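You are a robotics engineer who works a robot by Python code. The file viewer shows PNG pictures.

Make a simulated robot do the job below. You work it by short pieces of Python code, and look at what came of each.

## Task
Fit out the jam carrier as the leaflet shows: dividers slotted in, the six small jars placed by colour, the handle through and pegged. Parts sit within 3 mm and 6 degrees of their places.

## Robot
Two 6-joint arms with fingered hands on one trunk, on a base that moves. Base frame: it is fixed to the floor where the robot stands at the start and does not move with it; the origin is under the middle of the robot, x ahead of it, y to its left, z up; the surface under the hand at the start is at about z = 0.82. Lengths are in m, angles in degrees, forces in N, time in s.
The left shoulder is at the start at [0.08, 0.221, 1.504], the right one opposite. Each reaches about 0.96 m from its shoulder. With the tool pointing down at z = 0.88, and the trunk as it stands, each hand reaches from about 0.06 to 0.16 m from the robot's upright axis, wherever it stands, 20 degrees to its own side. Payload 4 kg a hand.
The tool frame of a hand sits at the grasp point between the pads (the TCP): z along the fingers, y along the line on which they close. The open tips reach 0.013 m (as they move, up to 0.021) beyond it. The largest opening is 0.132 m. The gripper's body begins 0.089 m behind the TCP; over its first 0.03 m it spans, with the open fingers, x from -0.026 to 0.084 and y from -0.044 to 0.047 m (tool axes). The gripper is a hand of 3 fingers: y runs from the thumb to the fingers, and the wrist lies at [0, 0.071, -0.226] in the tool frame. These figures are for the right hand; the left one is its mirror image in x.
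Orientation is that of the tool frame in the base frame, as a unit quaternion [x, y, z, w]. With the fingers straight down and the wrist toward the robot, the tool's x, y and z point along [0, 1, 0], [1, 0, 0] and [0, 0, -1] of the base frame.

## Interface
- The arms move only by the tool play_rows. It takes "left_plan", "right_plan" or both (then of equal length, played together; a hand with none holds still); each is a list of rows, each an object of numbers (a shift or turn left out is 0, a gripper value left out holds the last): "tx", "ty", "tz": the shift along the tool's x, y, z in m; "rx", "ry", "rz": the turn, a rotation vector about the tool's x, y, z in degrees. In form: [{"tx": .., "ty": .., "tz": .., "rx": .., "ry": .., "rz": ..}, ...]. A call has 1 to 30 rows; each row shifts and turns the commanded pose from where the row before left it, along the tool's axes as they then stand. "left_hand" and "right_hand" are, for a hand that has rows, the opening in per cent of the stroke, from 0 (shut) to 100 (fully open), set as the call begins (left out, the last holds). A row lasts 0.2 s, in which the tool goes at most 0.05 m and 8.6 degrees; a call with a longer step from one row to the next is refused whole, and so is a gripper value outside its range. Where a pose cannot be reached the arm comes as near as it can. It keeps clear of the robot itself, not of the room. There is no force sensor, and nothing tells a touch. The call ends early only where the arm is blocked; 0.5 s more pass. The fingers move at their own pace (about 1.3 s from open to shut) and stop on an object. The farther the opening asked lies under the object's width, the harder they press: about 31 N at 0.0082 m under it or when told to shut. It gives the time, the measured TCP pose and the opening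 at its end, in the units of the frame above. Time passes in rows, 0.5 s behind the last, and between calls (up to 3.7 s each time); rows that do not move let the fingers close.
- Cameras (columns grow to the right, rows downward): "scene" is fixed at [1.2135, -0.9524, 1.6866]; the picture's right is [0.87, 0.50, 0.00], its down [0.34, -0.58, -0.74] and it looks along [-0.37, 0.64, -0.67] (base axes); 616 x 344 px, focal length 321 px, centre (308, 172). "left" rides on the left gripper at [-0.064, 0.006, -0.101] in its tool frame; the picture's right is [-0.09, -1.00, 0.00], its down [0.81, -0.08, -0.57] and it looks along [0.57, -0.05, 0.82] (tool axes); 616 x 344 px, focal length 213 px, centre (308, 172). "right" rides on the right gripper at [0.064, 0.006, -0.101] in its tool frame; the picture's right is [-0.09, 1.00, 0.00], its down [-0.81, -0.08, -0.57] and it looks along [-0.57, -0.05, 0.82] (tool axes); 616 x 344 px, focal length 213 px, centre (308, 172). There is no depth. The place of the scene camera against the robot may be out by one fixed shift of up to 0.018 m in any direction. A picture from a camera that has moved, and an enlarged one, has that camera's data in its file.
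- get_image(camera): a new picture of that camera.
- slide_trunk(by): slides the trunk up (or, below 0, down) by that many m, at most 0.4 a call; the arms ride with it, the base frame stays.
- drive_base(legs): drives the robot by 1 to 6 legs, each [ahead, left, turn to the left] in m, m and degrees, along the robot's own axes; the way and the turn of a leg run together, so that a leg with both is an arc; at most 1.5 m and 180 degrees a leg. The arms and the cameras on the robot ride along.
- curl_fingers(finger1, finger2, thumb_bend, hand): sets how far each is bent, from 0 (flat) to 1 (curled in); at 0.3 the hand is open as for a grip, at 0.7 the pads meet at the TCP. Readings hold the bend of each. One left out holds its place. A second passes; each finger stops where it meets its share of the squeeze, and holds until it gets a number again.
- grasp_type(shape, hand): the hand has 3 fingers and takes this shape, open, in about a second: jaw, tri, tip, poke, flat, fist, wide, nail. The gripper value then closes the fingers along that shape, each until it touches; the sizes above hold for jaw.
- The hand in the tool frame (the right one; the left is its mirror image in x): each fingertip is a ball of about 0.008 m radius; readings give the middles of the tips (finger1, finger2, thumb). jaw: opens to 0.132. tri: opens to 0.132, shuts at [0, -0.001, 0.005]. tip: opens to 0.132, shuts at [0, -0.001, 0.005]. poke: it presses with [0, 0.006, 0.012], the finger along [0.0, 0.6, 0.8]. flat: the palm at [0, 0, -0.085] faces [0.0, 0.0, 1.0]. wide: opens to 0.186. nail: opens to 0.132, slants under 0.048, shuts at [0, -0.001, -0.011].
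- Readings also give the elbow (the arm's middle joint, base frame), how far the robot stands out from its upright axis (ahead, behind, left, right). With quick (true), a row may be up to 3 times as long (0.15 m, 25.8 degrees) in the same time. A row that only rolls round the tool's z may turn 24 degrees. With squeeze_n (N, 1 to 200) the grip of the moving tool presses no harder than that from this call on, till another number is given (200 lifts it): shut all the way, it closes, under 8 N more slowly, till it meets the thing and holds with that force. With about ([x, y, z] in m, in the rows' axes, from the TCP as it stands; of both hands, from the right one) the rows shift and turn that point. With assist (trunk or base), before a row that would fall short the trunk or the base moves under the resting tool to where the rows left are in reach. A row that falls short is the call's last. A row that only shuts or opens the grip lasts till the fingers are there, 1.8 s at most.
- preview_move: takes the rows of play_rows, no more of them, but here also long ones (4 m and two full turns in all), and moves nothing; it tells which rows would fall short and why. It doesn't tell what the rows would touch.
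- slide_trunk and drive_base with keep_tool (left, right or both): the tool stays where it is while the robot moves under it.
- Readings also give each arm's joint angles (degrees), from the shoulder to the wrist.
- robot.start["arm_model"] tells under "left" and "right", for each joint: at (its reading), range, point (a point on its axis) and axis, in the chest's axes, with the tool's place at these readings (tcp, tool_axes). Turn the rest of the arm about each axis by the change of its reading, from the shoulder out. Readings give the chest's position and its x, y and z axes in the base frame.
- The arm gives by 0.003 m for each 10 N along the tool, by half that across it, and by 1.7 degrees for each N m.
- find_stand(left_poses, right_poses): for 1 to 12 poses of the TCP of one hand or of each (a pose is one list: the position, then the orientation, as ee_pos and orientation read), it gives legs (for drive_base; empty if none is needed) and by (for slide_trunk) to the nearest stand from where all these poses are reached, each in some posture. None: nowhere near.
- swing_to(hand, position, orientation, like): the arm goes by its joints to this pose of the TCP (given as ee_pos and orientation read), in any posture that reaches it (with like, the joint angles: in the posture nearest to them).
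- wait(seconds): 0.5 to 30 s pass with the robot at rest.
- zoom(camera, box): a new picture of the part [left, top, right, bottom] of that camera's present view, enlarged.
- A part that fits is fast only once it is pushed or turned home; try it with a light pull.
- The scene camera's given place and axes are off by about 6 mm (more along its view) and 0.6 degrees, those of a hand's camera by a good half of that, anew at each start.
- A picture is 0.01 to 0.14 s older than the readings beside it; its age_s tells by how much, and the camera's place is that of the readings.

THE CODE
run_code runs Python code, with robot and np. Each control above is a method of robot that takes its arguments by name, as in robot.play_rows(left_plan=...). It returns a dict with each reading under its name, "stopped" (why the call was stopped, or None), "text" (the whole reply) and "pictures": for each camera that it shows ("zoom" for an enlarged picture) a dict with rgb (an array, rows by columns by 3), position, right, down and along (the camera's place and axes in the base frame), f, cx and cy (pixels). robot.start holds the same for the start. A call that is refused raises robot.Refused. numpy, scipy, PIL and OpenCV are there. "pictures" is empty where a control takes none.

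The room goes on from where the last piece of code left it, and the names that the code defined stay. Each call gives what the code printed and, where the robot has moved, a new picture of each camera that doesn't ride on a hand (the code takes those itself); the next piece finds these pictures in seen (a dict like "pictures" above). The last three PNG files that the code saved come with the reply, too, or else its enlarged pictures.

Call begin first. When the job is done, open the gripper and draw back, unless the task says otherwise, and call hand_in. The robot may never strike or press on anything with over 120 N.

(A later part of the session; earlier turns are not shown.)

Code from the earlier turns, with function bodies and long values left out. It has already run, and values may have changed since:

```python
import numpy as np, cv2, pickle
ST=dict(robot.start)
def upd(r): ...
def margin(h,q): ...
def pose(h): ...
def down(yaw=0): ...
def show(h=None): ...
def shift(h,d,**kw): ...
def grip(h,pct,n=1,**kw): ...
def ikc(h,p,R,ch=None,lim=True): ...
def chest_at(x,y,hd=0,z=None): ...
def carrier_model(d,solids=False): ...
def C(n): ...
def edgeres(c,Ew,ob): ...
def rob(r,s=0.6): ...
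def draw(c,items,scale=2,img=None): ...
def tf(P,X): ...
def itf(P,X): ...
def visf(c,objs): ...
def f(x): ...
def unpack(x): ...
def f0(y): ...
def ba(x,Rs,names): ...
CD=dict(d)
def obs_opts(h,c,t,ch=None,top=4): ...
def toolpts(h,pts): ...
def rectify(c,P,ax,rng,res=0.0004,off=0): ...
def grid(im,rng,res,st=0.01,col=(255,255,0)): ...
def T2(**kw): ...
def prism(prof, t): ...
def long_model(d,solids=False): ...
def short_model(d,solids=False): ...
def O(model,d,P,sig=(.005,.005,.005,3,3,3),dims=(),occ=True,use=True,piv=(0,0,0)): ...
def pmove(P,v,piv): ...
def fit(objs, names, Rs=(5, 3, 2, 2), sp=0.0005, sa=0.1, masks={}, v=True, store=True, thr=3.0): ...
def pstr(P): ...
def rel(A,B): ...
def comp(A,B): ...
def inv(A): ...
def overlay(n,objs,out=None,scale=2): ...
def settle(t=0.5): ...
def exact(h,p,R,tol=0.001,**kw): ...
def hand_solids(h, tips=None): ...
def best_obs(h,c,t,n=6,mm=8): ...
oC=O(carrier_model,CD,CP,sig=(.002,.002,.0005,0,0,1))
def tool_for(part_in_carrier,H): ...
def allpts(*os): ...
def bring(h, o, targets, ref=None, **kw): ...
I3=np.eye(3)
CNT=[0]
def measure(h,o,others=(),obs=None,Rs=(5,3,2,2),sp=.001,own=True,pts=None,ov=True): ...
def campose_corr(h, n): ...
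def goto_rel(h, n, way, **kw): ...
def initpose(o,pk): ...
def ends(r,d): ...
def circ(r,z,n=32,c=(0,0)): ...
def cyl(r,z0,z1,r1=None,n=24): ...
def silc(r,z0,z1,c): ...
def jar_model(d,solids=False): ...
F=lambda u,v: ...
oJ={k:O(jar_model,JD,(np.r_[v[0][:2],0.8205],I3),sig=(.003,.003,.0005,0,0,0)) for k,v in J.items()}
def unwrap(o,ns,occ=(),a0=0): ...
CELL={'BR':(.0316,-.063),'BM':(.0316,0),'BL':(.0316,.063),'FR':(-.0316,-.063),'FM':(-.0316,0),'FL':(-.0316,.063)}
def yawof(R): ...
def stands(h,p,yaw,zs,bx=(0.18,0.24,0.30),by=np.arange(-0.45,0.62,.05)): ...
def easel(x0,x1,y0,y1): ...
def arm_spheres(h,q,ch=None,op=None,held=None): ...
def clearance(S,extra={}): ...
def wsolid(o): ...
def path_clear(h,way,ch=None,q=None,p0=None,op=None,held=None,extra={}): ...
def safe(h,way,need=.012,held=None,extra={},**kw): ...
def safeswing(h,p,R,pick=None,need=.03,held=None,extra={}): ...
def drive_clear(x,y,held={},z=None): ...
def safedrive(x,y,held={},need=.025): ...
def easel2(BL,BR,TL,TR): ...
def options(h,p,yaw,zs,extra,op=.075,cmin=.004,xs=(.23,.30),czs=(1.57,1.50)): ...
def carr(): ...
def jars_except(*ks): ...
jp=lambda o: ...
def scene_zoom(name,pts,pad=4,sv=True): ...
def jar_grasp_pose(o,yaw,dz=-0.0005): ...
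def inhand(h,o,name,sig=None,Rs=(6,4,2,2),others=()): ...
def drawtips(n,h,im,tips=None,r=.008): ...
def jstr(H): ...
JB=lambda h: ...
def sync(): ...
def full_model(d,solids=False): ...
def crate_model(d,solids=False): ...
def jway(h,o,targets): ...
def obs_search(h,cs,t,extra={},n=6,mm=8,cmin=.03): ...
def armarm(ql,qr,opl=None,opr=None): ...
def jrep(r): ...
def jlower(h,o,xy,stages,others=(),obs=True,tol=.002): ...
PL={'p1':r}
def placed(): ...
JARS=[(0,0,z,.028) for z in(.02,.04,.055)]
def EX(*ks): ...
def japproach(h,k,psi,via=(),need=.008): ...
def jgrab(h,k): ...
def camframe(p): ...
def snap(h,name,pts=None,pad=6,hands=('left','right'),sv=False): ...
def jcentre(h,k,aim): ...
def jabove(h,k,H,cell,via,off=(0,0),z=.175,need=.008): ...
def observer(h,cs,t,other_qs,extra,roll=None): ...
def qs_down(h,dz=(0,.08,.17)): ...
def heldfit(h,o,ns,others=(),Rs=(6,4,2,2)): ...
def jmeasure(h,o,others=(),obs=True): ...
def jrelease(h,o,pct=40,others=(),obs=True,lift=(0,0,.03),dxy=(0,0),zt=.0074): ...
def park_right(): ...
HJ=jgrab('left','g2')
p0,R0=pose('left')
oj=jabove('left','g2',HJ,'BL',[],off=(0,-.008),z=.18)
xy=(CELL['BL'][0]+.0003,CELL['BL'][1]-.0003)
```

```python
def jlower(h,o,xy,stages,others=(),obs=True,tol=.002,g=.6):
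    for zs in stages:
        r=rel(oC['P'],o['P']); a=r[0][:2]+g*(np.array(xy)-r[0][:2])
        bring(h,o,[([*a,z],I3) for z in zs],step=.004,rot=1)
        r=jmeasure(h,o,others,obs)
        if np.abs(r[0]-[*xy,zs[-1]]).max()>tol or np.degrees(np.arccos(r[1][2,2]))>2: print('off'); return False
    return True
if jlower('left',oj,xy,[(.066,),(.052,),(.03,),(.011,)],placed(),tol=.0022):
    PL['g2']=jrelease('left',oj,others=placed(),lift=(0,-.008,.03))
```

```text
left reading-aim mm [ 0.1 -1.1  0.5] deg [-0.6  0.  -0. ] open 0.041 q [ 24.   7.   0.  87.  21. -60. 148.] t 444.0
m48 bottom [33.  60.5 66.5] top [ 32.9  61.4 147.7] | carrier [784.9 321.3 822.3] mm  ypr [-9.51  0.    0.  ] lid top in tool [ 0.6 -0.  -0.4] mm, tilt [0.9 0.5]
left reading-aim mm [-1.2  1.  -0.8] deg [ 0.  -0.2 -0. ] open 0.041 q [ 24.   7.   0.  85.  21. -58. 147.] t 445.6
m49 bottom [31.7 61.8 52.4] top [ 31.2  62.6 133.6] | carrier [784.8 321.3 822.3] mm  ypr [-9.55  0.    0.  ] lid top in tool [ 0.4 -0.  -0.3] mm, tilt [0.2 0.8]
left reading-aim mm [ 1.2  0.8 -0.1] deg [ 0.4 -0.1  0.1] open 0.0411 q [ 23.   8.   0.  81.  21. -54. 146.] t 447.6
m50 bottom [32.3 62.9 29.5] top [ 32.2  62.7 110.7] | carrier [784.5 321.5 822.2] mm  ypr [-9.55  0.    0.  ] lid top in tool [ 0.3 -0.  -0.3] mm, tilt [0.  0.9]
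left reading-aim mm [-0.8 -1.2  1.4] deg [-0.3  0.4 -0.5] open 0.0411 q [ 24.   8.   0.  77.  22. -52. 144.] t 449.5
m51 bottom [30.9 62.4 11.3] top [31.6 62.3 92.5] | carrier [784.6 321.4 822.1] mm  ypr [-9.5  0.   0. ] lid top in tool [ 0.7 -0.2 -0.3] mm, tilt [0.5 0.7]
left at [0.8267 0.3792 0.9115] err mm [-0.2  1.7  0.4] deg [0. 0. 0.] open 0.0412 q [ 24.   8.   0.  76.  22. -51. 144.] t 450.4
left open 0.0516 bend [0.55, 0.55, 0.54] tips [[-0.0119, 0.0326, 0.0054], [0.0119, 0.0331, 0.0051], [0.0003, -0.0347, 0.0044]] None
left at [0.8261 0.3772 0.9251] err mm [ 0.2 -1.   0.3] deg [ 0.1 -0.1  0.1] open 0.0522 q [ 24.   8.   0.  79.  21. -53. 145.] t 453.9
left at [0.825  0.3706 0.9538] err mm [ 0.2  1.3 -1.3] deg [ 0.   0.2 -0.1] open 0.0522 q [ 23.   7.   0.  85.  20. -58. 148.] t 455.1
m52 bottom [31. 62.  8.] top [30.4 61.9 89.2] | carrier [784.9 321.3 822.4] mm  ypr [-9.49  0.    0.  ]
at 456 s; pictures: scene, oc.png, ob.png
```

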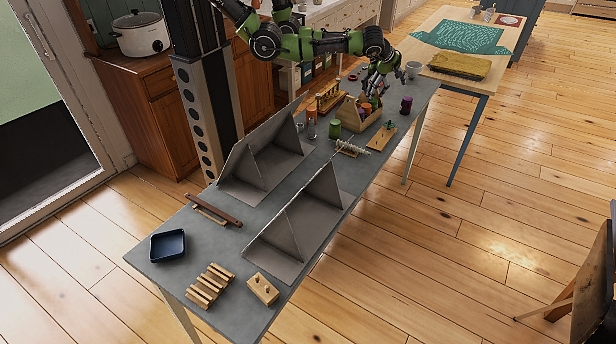

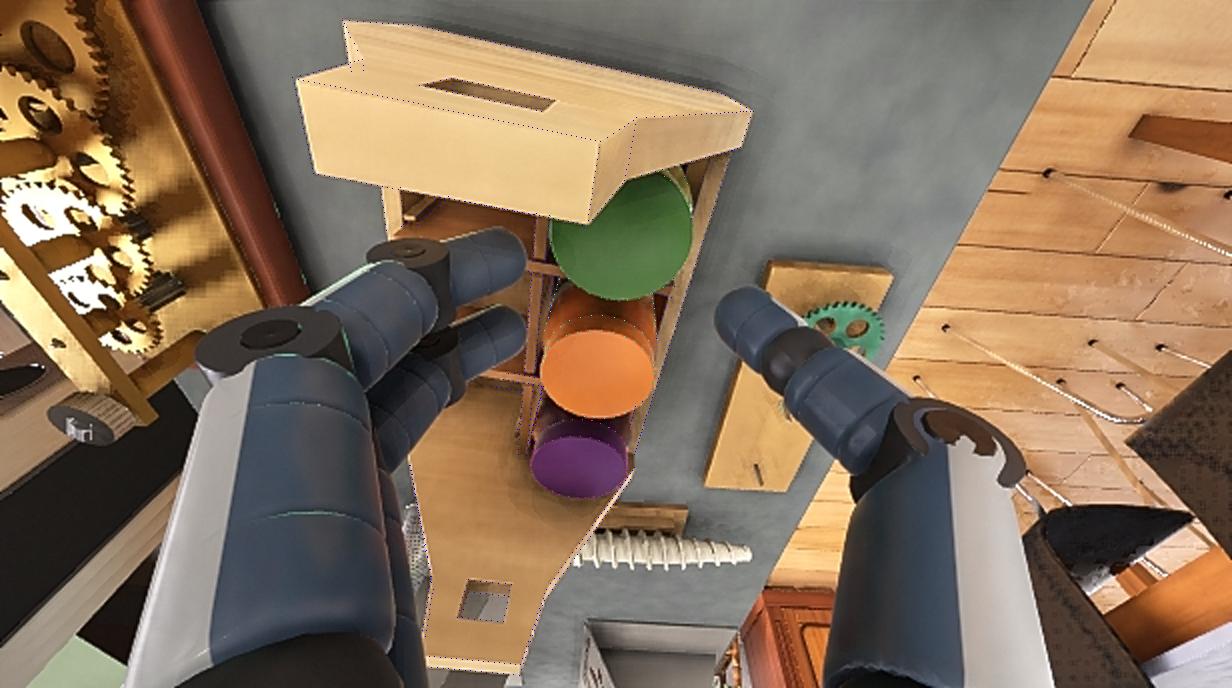

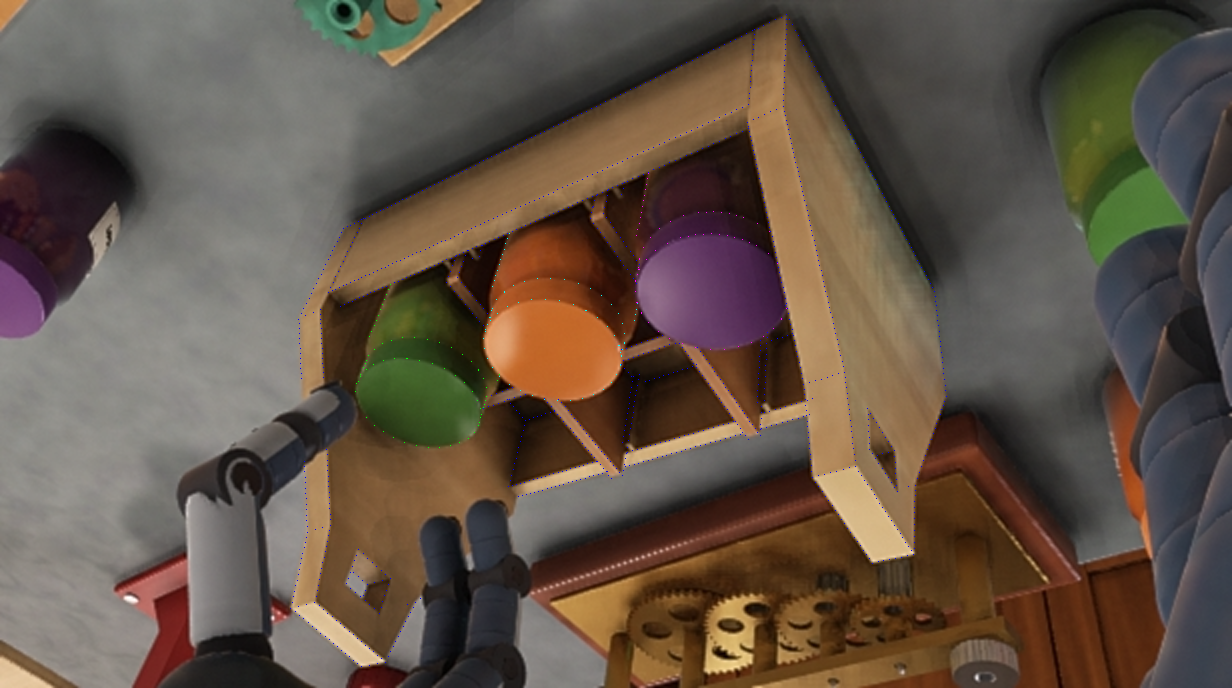

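```python
def finger_pts(af,at):
    S=[]
    def seg(a,b,r,n=8):
        for t in np.linspace(0,1,n): S.append([*(np.array(a)+(np.array(b)-np.array(a))*t),r])
    for x in (.012,-.012):
        k=(x,af+.016,-.012); m=(x,.036+.62*af,-.046); seg((x,af,.005),k,.008); seg(k,m,.009); seg(m,(x,.03,-.09),.0095)
        for c in (k,m): seg((x-.004,c[1],c[2]),(x+.004,c[1],c[2]),.009,3)
    k=(0,-at-.009,-.017); m=(0,-.036-.62*at,-.047); seg((0,-at,.0035),k,.0088); seg(k,m,.0095); seg(m,(0,-.03,-.09),.011)
    return np.array(S)
def sd_cyl(X,c,r,z1): 
    a=np.hypot(X[:,0]-c[0],X[:,1]-c[1])-r; b=X[:,2]-z1; return np.where((a>0)&(b>0),np.hypot(a,b),np.maximum(a,b))
boards=[e for e in carrier_model(CD,True)]
def fclear(xy,psi,af,at,neigh,dz=0):
    S=finger_pts(af,at); X=tf((np.array([*xy,.0892-.0005+dz]),down(psi)),S[:,:3])
    dj=min((np.minimum(sd_cyl(X,c,.0243,.0892),sd_cyl(X,c,.0266,.072))-S[:,3]).min() for c in neigh)
    db=min(((X@e[:,:3].T+e[:,3]).max(1)-S[:,3]).min() for e in boards)
    return round(float(dj)*1e3,1),round(float(db)*1e3,1)
back=[PL[k][0][:2] for k in PL]
for cell,psis in (('FR',(185,190,195,200,205,210)),('FL',(175,170,165,160,155,150)),('FM',(170,160,150,140,130))):
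    ne=back+([CELL['FR']] if cell=='FM' else [CELL['FM']] if cell=='FL' else [])
    xy=np.array(CELL[cell])+[-.0005,0]
    print(cell,[(p,fclear(xy,p,.028,.030,ne),fclear(xy,p,.0315,.0335,ne)) for p in psis])
for cell,psis in (('FR',(0,5,10,15)),('FL',(0,-5,-10,-15))):
    xy=np.array(CELL[cell])+[-.0005,0]; print(cell,[(p,fclear(xy,p,.028,.030,back),fclear(xy,p,.0315,.0335,back)) for p in psis])
```

```text
FR [(185, (-0.0, 6.3), (-3.3, 6.2)), (190, (0.7, 3.8), (-2.4, 3.6)), (195, (1.8, 1.3), (-1.0, 1.0)), (200, (3.3, -1.1), (0.8, -1.5)), (205, (5.2, -3.4), (3.1, -3.9)), (210, (7.4, -5.4), (5.6, -6.0))]
FL [(175, (-2.1, 6.3), (-5.3, 6.2)), (170, (-1.5, 3.8), (-4.6, 3.6)), (165, (-0.4, 1.3), (-3.3, 1.0)), (160, (1.1, -1.1), (-1.5, -1.5)), (155, (3.0, -3.4), (0.7, -3.9)), (150, (5.1, -5.4), (3.2, -6.0))]
FM [(170, (0.1, 26.5), (-3.0, 26.5)), (160, (2.6, 26.5), (0.1, 26.5)), (150, (6.6, 26.5), (4.8, 26.5)), (140, (11.6, 26.5), (10.4, 26.5)), (130, (10.2, 26.5), (9.0, 26.5))]
FR [(0, (-0.5, 4.3), (-2.8, 4.3)), (5, (-2.1, 8.2), (-4.5, 8.5)), (10, (-3.0, 12.2), (-5.6, 12.8)), (15, (-3.4, 11.1), (-6.0, 10.5))]
FL [(0, (-2.3, 4.3), (-4.7, 4.3)), (-5, (-3.1, 8.2), (-5.7, 8.5)), (-10, (-4.3, 12.2), (-6.2, 12.8)), (-15, (-5.1, 11.1), (-6.9, 10.5))]
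at 456 s; pictures: none, as the robot has not moved
```

```python
p0,R0=pose('left')
safe('left',[(tf(oC['P'],[.03,.05,.21]),R0),([0.80,0.36,1.12],down(150)),([0.78,0.28,1.19],down(132))],extra=EX(),need=.001,grip=50)
safe('right',[([0.85,0.0,1.2],down(222))],extra=EX()); park_right()
psi=195; pyaw=psi+yawof(oJ['g1']['P'][1]); pc=tf(oC['P'],[*CELL['FR'],0])
for h in ('left','right'):
    print(h,[a for a in options(h,oJ['g1']['P'][0],pyaw,(.9,.96),EX('g1'),czs=(1.57,),xs=(.26,),op=.06,cmin=0)])
    for y_ in (0.2,.3,.45,.5,.55): print('  place',y_,[[(int(margin(h,q)),int(q[6])) for q in ikc(h,[pc[0],pc[1],z],down(psi-9.5),chest_at(.26,y_)) if q[5]<0] for z in (.91,1.09)])
```

```text
clear (0.02, 'crate_model40_10') margin 7
left at [0.7793 0.2796 1.1899] err mm [-0.7 -0.4 -0.1] deg [ 0.1 -0.1  0.5] open 0.0651 q [  18.   10.    0.  122.   38. -108.  135.] t 458.0
clear (0.094, 'crate_model40_20') margin 7
right at [0.8482 0.0002 1.1985] err mm [-1.8  0.2 -1.5] deg [ 0.3  0.1 -0. ] open 0.1314 q [-23.  22.   0. 106.  13. -90. 165.] t 459.8
clear (0.108, 'near easel') margin 6
right at [ 0.7804 -0.2675  1.2129] err mm [-0.2 -2.   2.9] deg [0.  0.1 0.1] open 0.1314 q [  14.   12.    0.  124.   36. -110.  141.] t 461.9
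left [(1.57, 0.26, -0.3, '+', 9, (0.009, 'crate_model40_22')), (1.57, 0.26, -0.1, '-', 12, (0.009, 'crate_model40_22')), (1.57, 0.26, 0.0, '-', 31, (0.009, 'crate_model40_22')), (1.57, 0.26, 0.1, '-', 44, (0.009, 'crate_model40_22')), (1.57, 0.26, 0.2, '-', 43, (0.009, 'crate_model40_22')), (1.57, 0.26, 0.3, '-', 43, (0.009, 'crate_model40_22'))]
  place 0.2 [[(32, -139)], [(20, -151)]]
  place 0.3 [[(46, -125)], [(31, -140)]]
  place 0.45 [[(43, -106)], [(31, -126)]]
  place 0.5 [[], [(33, -121)]]
  place 0.55 [[], [(36, -116)]]
right [(1.57, 0.26, -0.1, '-', 32, (0.008, 'near easel')), (1.57, 0.26, 0.0, '-', 27, (0.01, 'near easel')), (1.57, 0.26, 0.1, '-', 15, (0.014, 'near easel')), (1.57, 0.26, 0.4, '+', 23, (0.014, 'near easel')), (1.57, 0.26, 0.5, '+', 39, (0.014, 'near easel')), (1.57, 0.26, 0.6, '+', 44, (0.014, 'near easel'))]
  place 0.2 [[(37, -134)], [(23, -148)]]
  place 0.3 [[(22, -149)], [(12, -159)]]
  place 0.45 [[], []]
  place 0.5 [[(4, 167)], [(0, 171)]]
  place 0.55 [[(15, 156)], [(8, 163)]]
at 462 s; pictures: scene
```

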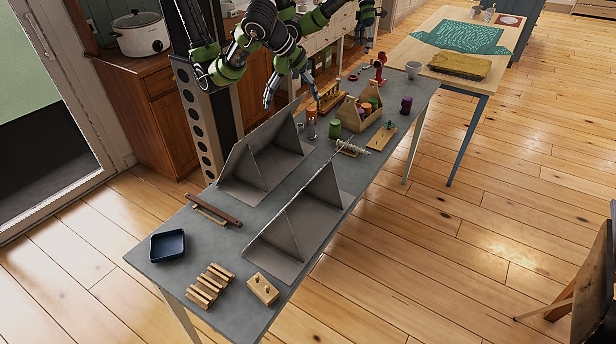

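```python
safedrive(0.26,0.28)
safeswing('left',[0.76,0.52,1.19],down(228),pick=lambda s:s[5]<0,extra=EX())
grip('left',46)
H=japproach('left','g1',195,via=[([0.75,0.30,1.13],down(215)),([0.745,0.15,1.06],down(200)),([0.744,0.135,1.0],down(196))],need=.007)
```

```text
drive clear [(0.168, 'mill'), (0.113, 'near easel')]
base [0.2598, 0.2773, -0.6] None t 464.2
swing clear (0.175, 'mill') [  -4.    9.    0.  124.  -31. -103. -143.]
None
left p [0.7599 0.5184 1.1902] z [ 0.002 -0.001 -1.   ] y [-0.668 -0.744 -0.001] open 0.0654 q [  -5.    8.    0.  125.  -32. -104. -143.]
left open 0.0601 bend [0.52, 0.52, 0.52] tips [[-0.0118, 0.0379, 0.0047], [0.0122, 0.0382, 0.0049], [-0.0006, -0.0389, 0.0043]] None
clear (0.015, 'near easel') margin 11
left at [0.7444 0.1351 0.9383] err mm [ 1.7  1.7 -1.3] deg [0.1 0.2 0.1] open 0.0601 q [ -49.   21.    0.   63.  -38.  -70. -106.] t 477.5
fit [('j53a', 106, 0.26)] {}
   jar_model [743.8 133.9 819.5] mm  ypr [1. 0. 0.] sd [0.81 0.8  0.64 0.   0.   0.  ]
((0.009, 'crate_model40_22'), 49)
left at [0.7428 0.1336 0.9007] err mm [-1.7 -0.2  0. ] deg [-0.   0.2  0.1] open 0.0601 q [ -49.   24.    0.   52.  -41.  -64. -100.] t 479.6
lid top in tool [-1.  -1.9 -0.4] mm, tilt [-0.   0.3]
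at 480 s; pictures: scene, oc.png
```

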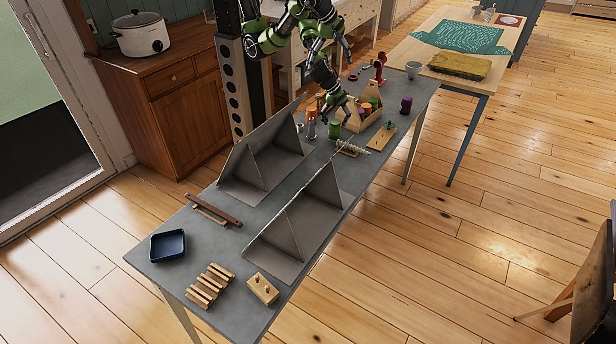

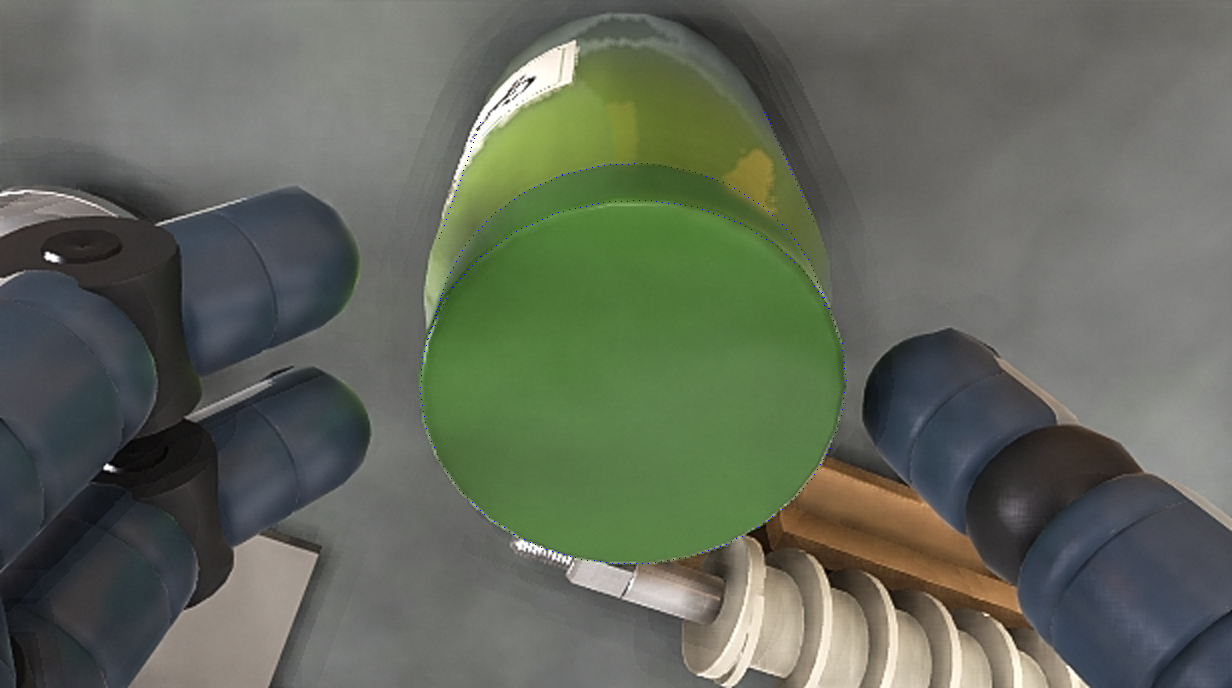

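```python
print(armarm(np.array(ST['left_joint angles']),np.array(ST['right_joint angles'])))
safe('right',[([0.76,-0.12,1.21],down(208))],extra=EX())
jcentre('left','g1',np.array([0.0003,0,-.0002])); HJ=jgrab('left','g1'); oj=oJ['g1']
p0,R0=pose('left')
oj=jabove('left','g1',HJ,'FR',[(p0+[0.003,0.003,.16],R0)],off=(-.003,.008),z=.18,need=.006); oj['H']=HJ
```

```text
0.083
clear (0.11, 'near easel') margin 6
right at [ 0.76   -0.1167  1.211 ] err mm [0.  3.3 1. ] deg [-0.  -0.3 -0. ] open 0.1314 q [  30.   16.    0.  119.   35. -107.  141.] t 481.9
lid top in tool [-1.  -1.9 -0.4] mm, tilt [0.  0.3]
lid top in tool [ 1.2  0.1 -0.2] mm, tilt [0.1 0.4]
left open 0.0415 bend [0.58, 0.57, 0.57] tips [[-0.0113, 0.0284, 0.0049], [0.0119, 0.0287, 0.0052], [0.0004, -0.0288, 0.0044]] None
left at [0.7442 0.1357 0.9201] err mm [ 0.4 -0.1 -0.2] deg [0. 0. 0.] open 0.0414 q [ -48.   22.    0.   59.  -39.  -67. -103.] t 486.0
lid top in tool [ 0.8  1.3 -1. ] mm, tilt [0.8 0.7] 0.0414
clear (-0.002, 'worm') margin 27
Traceback (most recent call last):
  File "code100", line 6, in <module>
    oj=jabove('left','g1',HJ,'FR',[(p0+[0.003,0.003,.16],R0)],off=(-.003,.008),z=.18,need=.006); oj['H']=HJ
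  File "code88", line 4, in jabove
    safe(h,list(via)+w,extra=EX(k),held=JARS,step=.025,rot=5,need=need); settle(); o['P']=comp(pose(h),H); return o
    ~~~~^^^^^^^^^^^^^^^^^^^^^^^^^^^^^^^^^^^^^^^^^^^^^^^^^^^^^^^^^^^^^^^
RuntimeError: unsafe path
at 486 s; pictures: scene, oc.png
```

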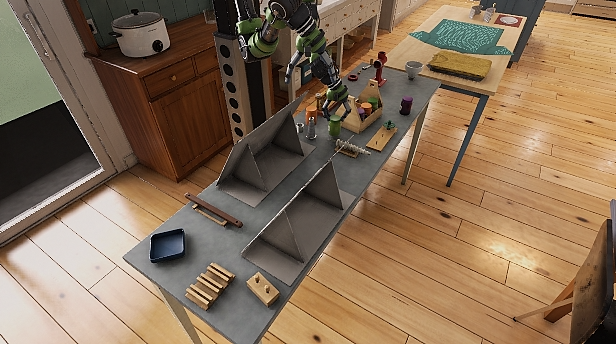

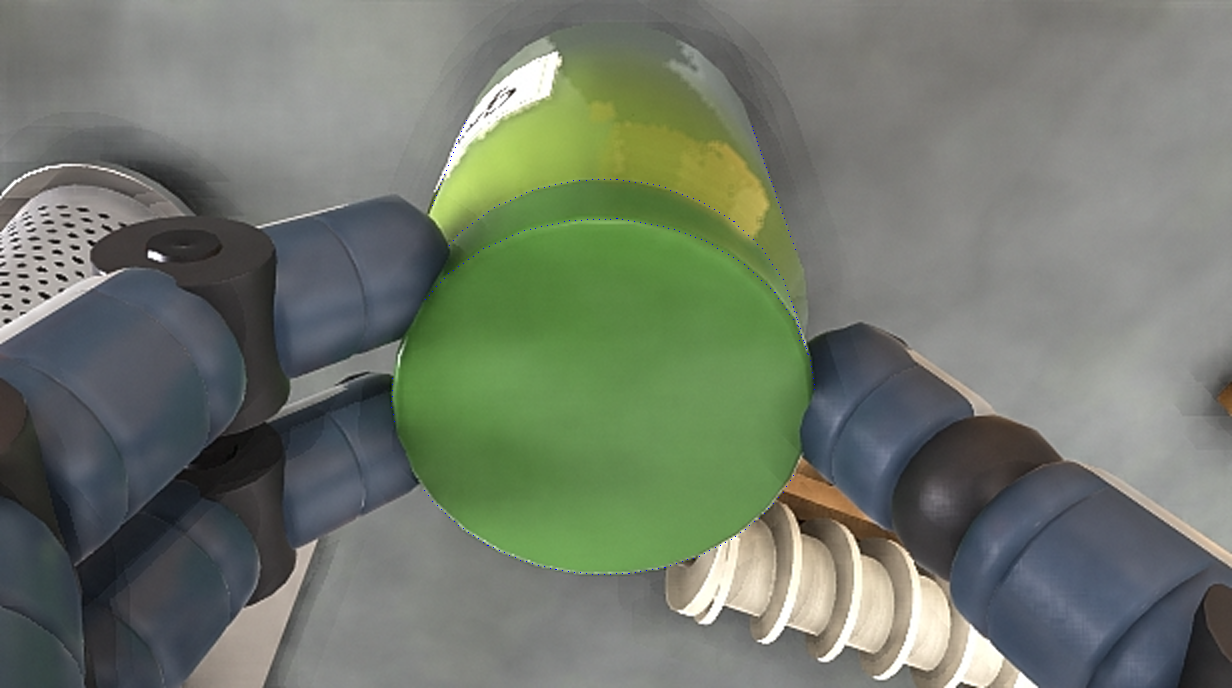

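```python
shift('left',[0,0,.05],step=.012); p0,R0=pose('left')
oj=jabove('left','g1',HJ,'FR',[(p0+[0.003,0.003,.115],R0)],off=(-.003,.008),z=.18,need=.006); oj['H']=HJ
safe('right',[([0.85,0.0,1.21],down(222))],extra=EX('g1'))
observer('right',[[1.0,0.20,1.15],[1.0,0.14,1.15],[0.98,0.10,1.18]],[0.77,0.29,0.90],qs_down('left'),EX('g1'))
r=jmeasure('left',oj,placed())
bring('left',oj,[([CELL['FR'][0]-.002,CELL['FR'][1]+.005,.098],I3)],step=.012)
r=jmeasure('left',oj,placed())
```

```text
left at [0.7432 0.1381 0.9711] err mm [-0.8  2.3  1.2] deg [-0.  -0.  -0.1] open 0.0414 q [ -48.   20.    0.   71.  -37.  -74. -110.] t 487.9
clear (0.013, 'crate_model40_20') margin 26
left at [0.7458 0.2731 1.0805] err mm [ 2.9 -0.6 -2. ] deg [ 0.4 -0.2  0. ] open 0.0412 q [ -34.    6.    0.  108.  -24.  -82. -143.] t 490.7
clear (0.115, 'near easel') margin 9
right at [ 0.852  -0.0043  1.2066] err mm [ 2.  -4.3 -3.4] deg [-0.1  0.2 -0.2] open 0.1314 q [  13.   23.    0.  106.   33. -102.  140.] t 492.7
observer [0.98, 0.1, 1.18] 0 arm-arm 0.083 (0.092, 'crate_model40_21') 15
right at [0.9197 0.1573 1.094 ] err mm [-0.1  2.8  2. ] deg [-0.2  0.   0.1] open 0.1314 q [ -2.  31.   0.  73.  37. -83. 134.] t 495.4
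m56 bottom [-30.9 -55.9 178. ] top [-31.6 -56.4 259.2] | carrier [784.8 321.7 822.4] mm  ypr [-9.61  0.    0.  ] lid top in tool [ 1.2  1.  -0.2] mm, tilt [0.9 0.9]
left reading-aim mm [-0.6 -3.4  3.1] deg [-0.  -0.2  0.3] open 0.0412 q [ -35.    3.    0.   98.  -25.  -71. -137.] t 498.6
m57 bottom [-33.7 -60.2 100. ] top [-34.  -60.6 181.2] | carrier [784.6 321.6 822.4] mm  ypr [-9.56  0.    0.  ] lid top in tool [ 1.2  1.  -0.5] mm, tilt [1.2 1.1]
at 499 s; pictures: scene, oc.png, ob.png
```

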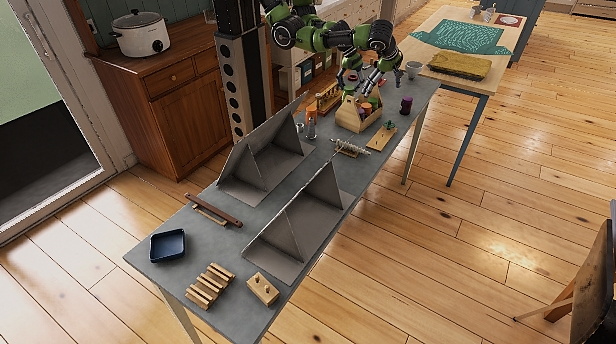

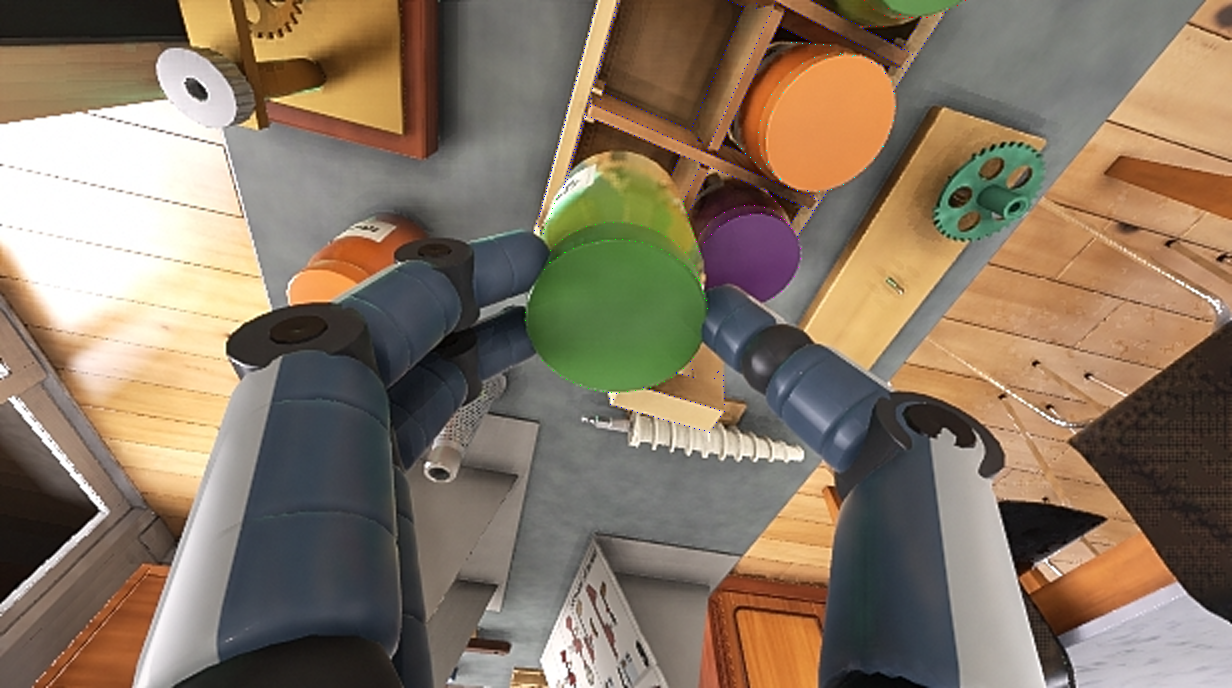

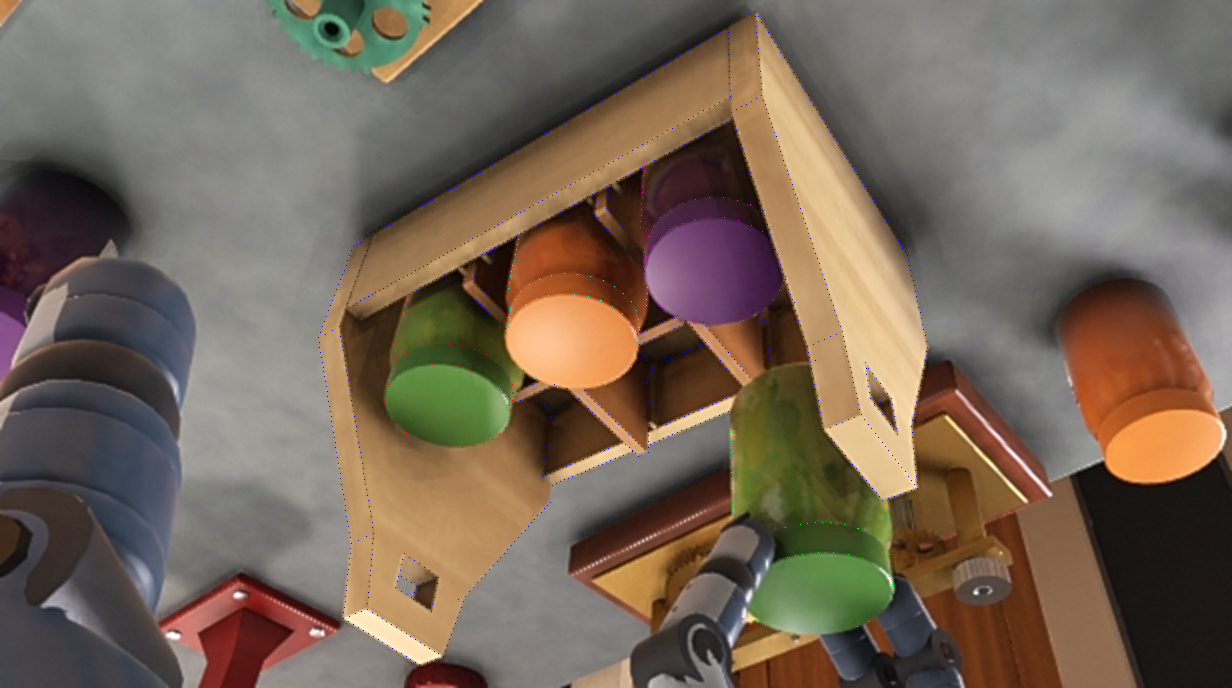

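```python
xy=(CELL['FR'][0]-.0003,CELL['FR'][1]+.0004)
ok=jlower('left',oj,xy,[(.088,.069),(.052,),(.03,),(.016,)],placed(),tol=.0022,g=.7)
overlay('m%dd'%CNT[0],[oC,oj]+placed(),'od');
```

```text
left reading-aim mm [-1.9  0.4 -1. ] deg [-0.1  0.5  0.2] open 0.0412 q [ -35.    3.    0.   92.  -26.  -66. -134.] t 501.3
m58 bottom [-34.4 -61.3  67.8] top [-33.8 -60.9 149. ] | carrier [784.7 321.7 822.5] mm  ypr [-9.57  0.    0.  ] lid top in tool [ 1.1  1.  -0.6] mm, tilt [1.  0.9]
off
at 501 s; pictures: scene, oc.png, ob.png, od.png
```

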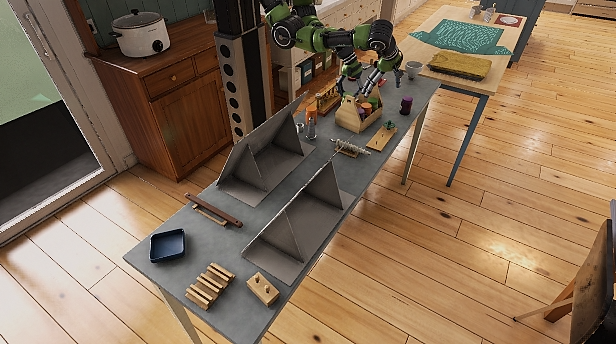

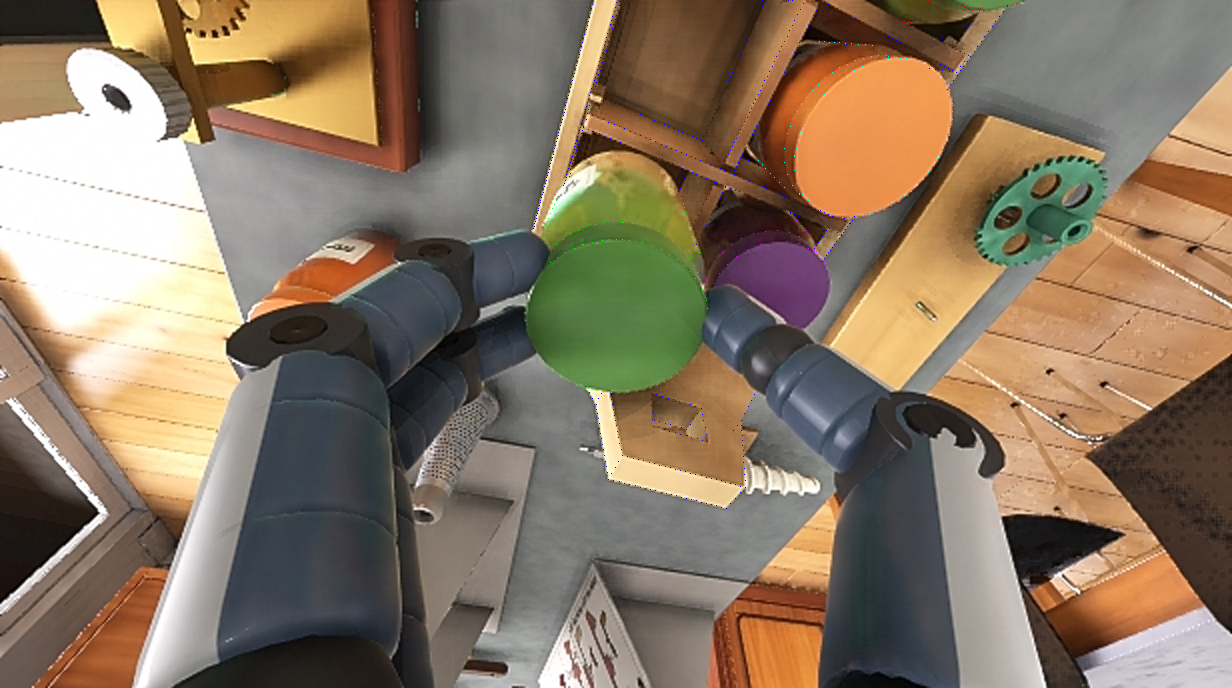

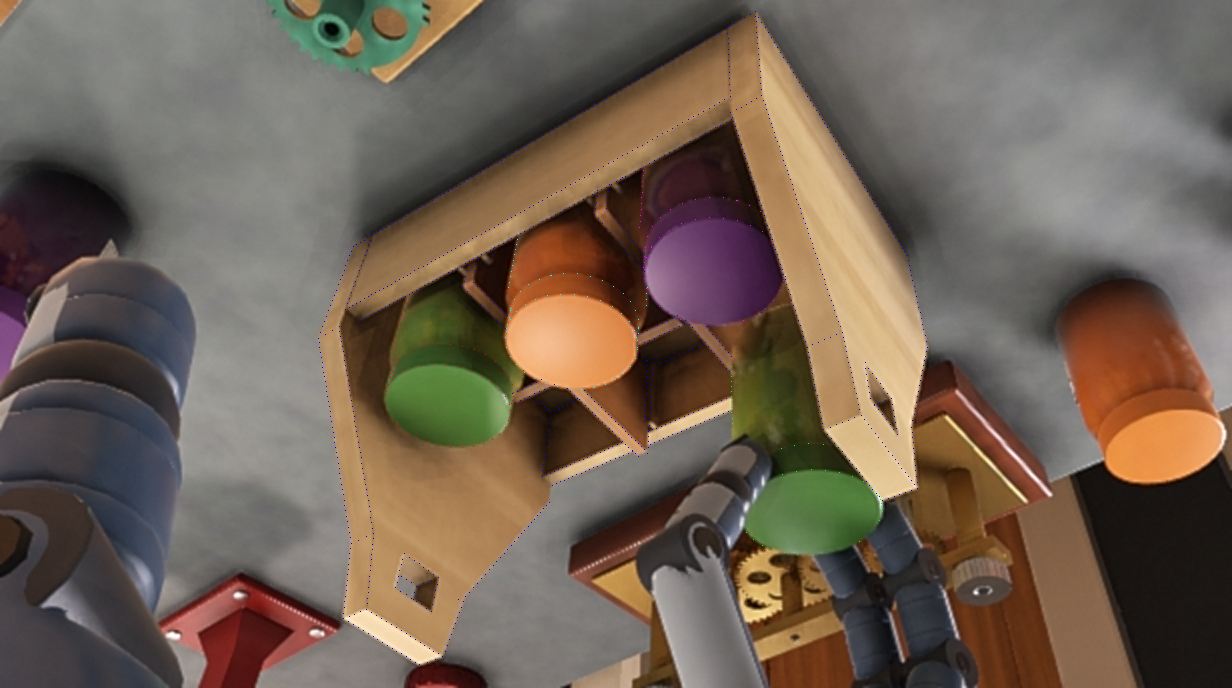

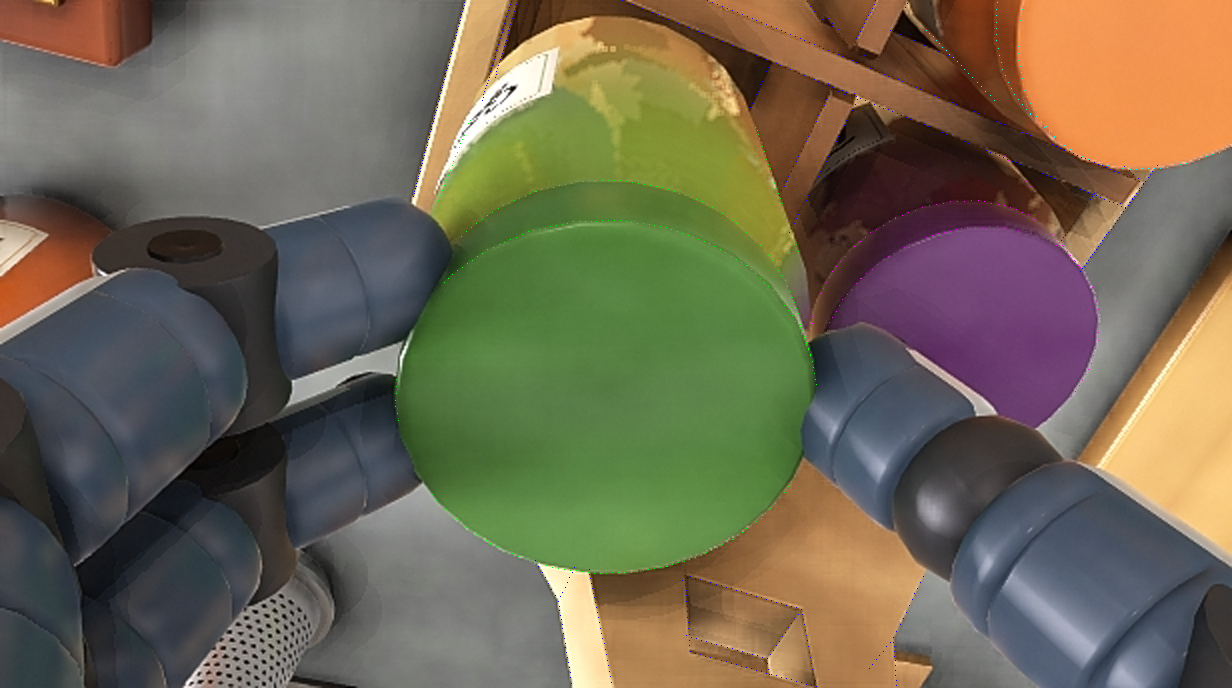

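```python
ok=jlower('left',oj,xy,[(.066,),(.052,),(.03,),(.016,)],placed(),tol=.0022,g=.7)
overlay('m%dd'%CNT[0],[oC,oj]+placed(),'od');
```

```text
left reading-aim mm [-0.3  0.4 -0.1] deg [ 0.3  0.  -0.4] open 0.0412 q [ -35.    4.    0.   92.  -26.  -66. -134.] t 502.4
m59 bottom [-32.8 -62.3  66.3] top [-32.7 -62.4 147.5] | carrier [784.6 321.9 822.6] mm  ypr [-9.58  0.    0.  ] lid top in tool [ 1.1  1.  -0.5] mm, tilt [1.  0.9]
left reading-aim mm [0.1 1.  0.8] deg [-0.3 -0.4  0.1] open 0.0412 q [ -35.    4.    0.   90.  -27.  -63. -133.] t 504.0
m60 bottom [-31.7 -62.4  52.7] top [-31.7 -62.1 133.9] | carrier [784.2 321.8 822.5] mm  ypr [-9.56  0.    0.  ] lid top in tool [ 1.1  1.  -0.5] mm, tilt [1.1 0.9]
left reading-aim mm [-0.4 -1.6 -0.9] deg [-0.2 -0.   0.1] open 0.0418 q [ -35.    4.    0.   85.  -28.  -60. -130.] t 506.1
m61 bottom [-32.6 -62.7  29.5] top [-31.8 -63.7 110.7] | carrier [784.2 321.7 822.4] mm  ypr [-9.51  0.    0.  ] lid top in tool [ 1.2  0.8 -0.7] mm, tilt [2.1 0.5]
left reading-aim mm [-2.2  0.5 -1.6] deg [ 0.3  0.4 -0.1] open 0.0418 q [ -35.    4.    0.   83.  -28.  -57. -129.] t 507.7
m62 bottom [-33.3 -61.8  15.7] top [-33.  -62.3  96.9] | carrier [783.8 321.7 822.3] mm  ypr [-9.52  0.    0.  ] lid top in tool [ 1.3  0.8 -0.7] mm, tilt [2.1 0.6]
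at 508 s; pictures: scene, oc.png, ob.png, od.png
```

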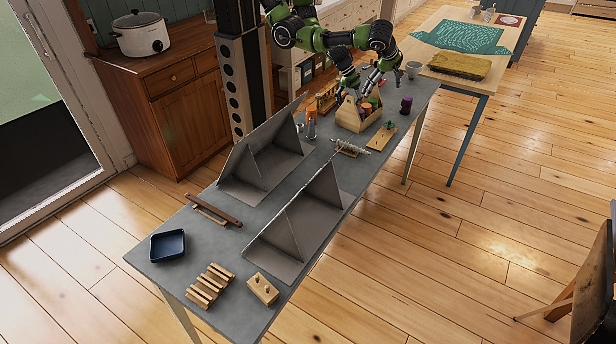

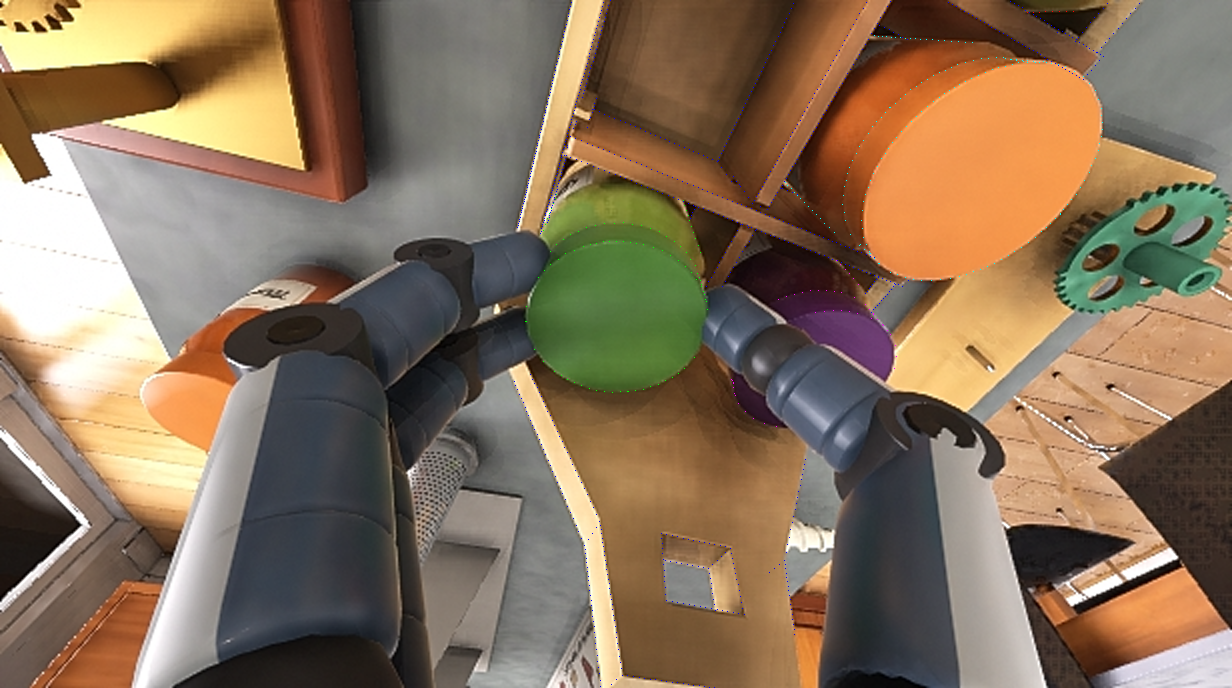

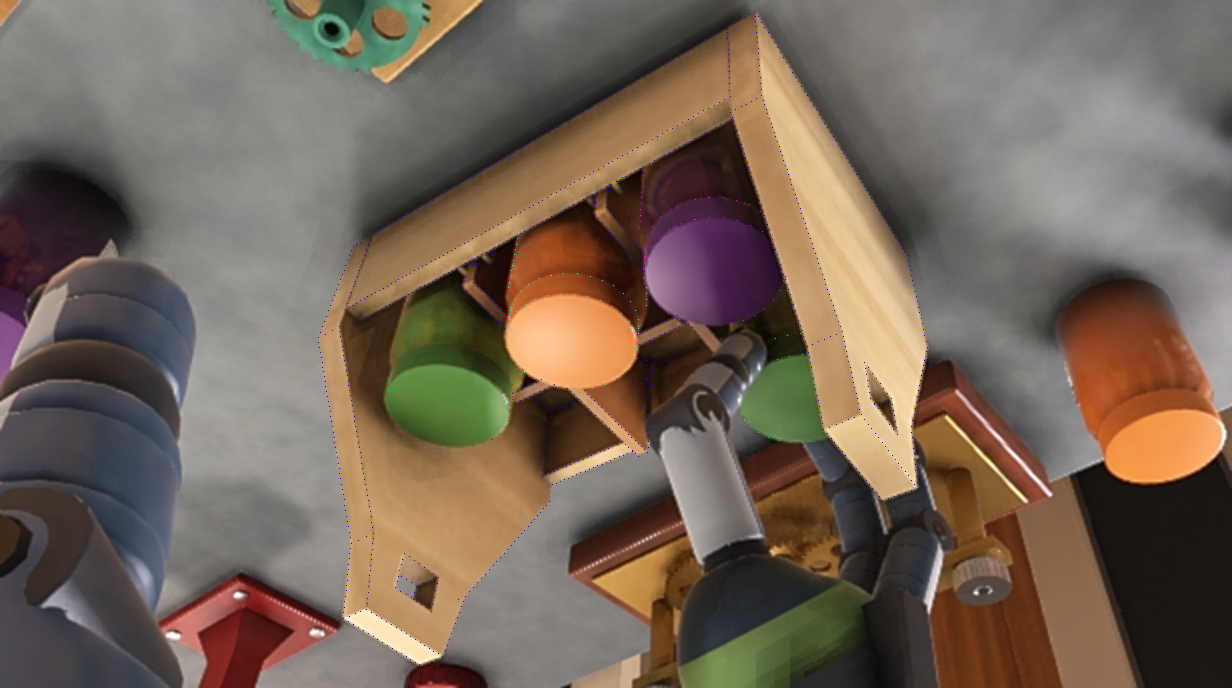

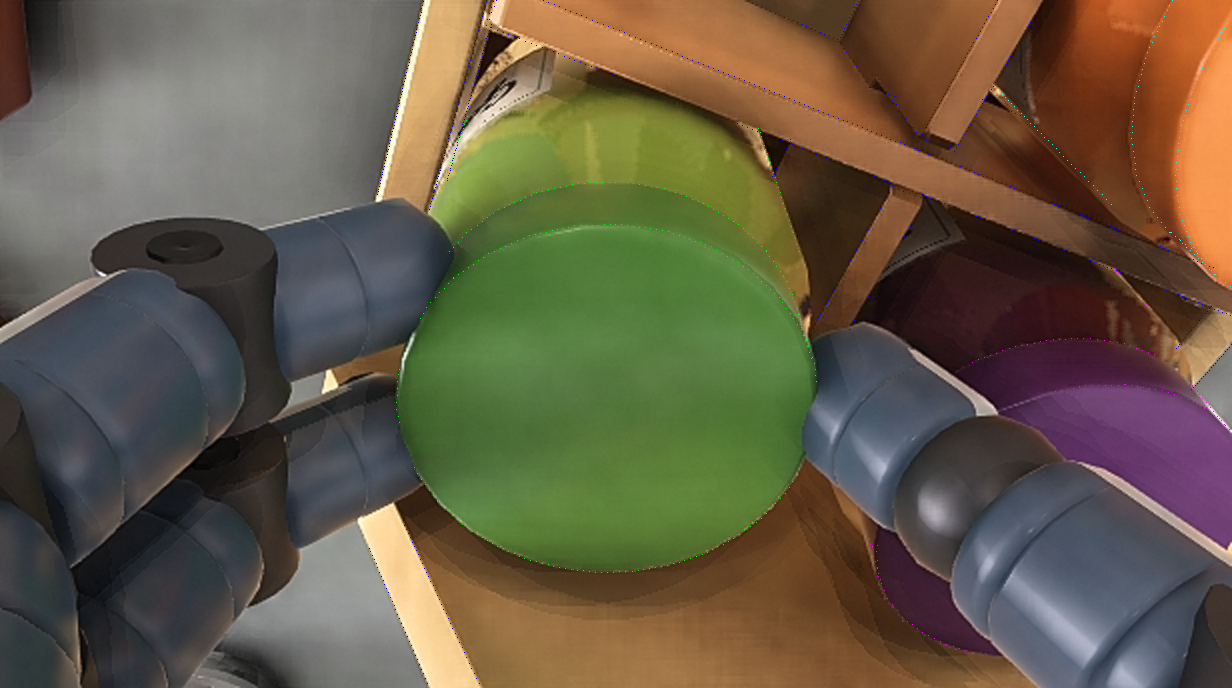

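```python
if jlower('left',oj,xy,[(.0105,)],placed(),tol=.0022,g=.7):
    PL['g1']=jrelease('left',oj,pct=37,others=placed(),lift=(-.002,.008,.03),zt=.0077)
    for k in PL: print(k,jrep(rel(oC['P'],oJ[k]['P'])))
```

```text
left reading-aim mm [1.6 0.6 0.8] deg [ 0.2 -0.1  0. ] open 0.0418 q [ -35.    4.    0.   82.  -28.  -56. -129.] t 509.1
m63 bottom [-32.8 -61.9  10.3] top [-32.3 -62.2  91.5] | carrier [783.8 321.6 822.4] mm  ypr [-9.52  0.    0.  ] lid top in tool [ 1.2  0.8 -0.8] mm, tilt [2.4 0.3]
left at [0.7436 0.2673 0.9108] err mm [ 0.4 -0.1  0.4] deg [0. 0. 0.] open 0.0417 q [ -34.    4.    0.   82.  -28.  -56. -128.] t 509.9
left open 0.0466 bend [0.57, 0.55, 0.56] tips [[-0.0119, 0.0299, 0.005], [0.0124, 0.0314, 0.0053], [0.0004, -0.0322, 0.0037]] None
left at [0.7437 0.267  0.9242] err mm [ 0.5 -0.5 -0.2] deg [0. 0. 0.] open 0.0485 q [ -34.    3.    0.   84.  -28.  -58. -130.] t 513.2
left at [0.7443 0.2769 0.9545] err mm [1.2 1.7 0.3] deg [0. 0. 0.] open 0.0487 q [ -33.    2.    0.   91.  -26.  -62. -134.] t 514.5
m64 bottom [-32.4 -61.8   8.4] top [-32.5 -62.1  89.6] | carrier [784.1 321.7 822.3] mm  ypr [-9.55  0.    0.  ] 
p1 bottom [ 33.5 -63.5   8. ] top [ 33.4 -63.7  89.2]
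o1 bottom [32.4 -1.   8.1] top [32.4 -1.4 89.3]
g2 bottom [31.1 61.7  8. ] top [30.5 61.6 89.2]
g1 bottom [-32.4 -61.8   8.4] top [-32.5 -62.1  89.6]
at 515 s; pictures: scene, oc.png, ob.png
```

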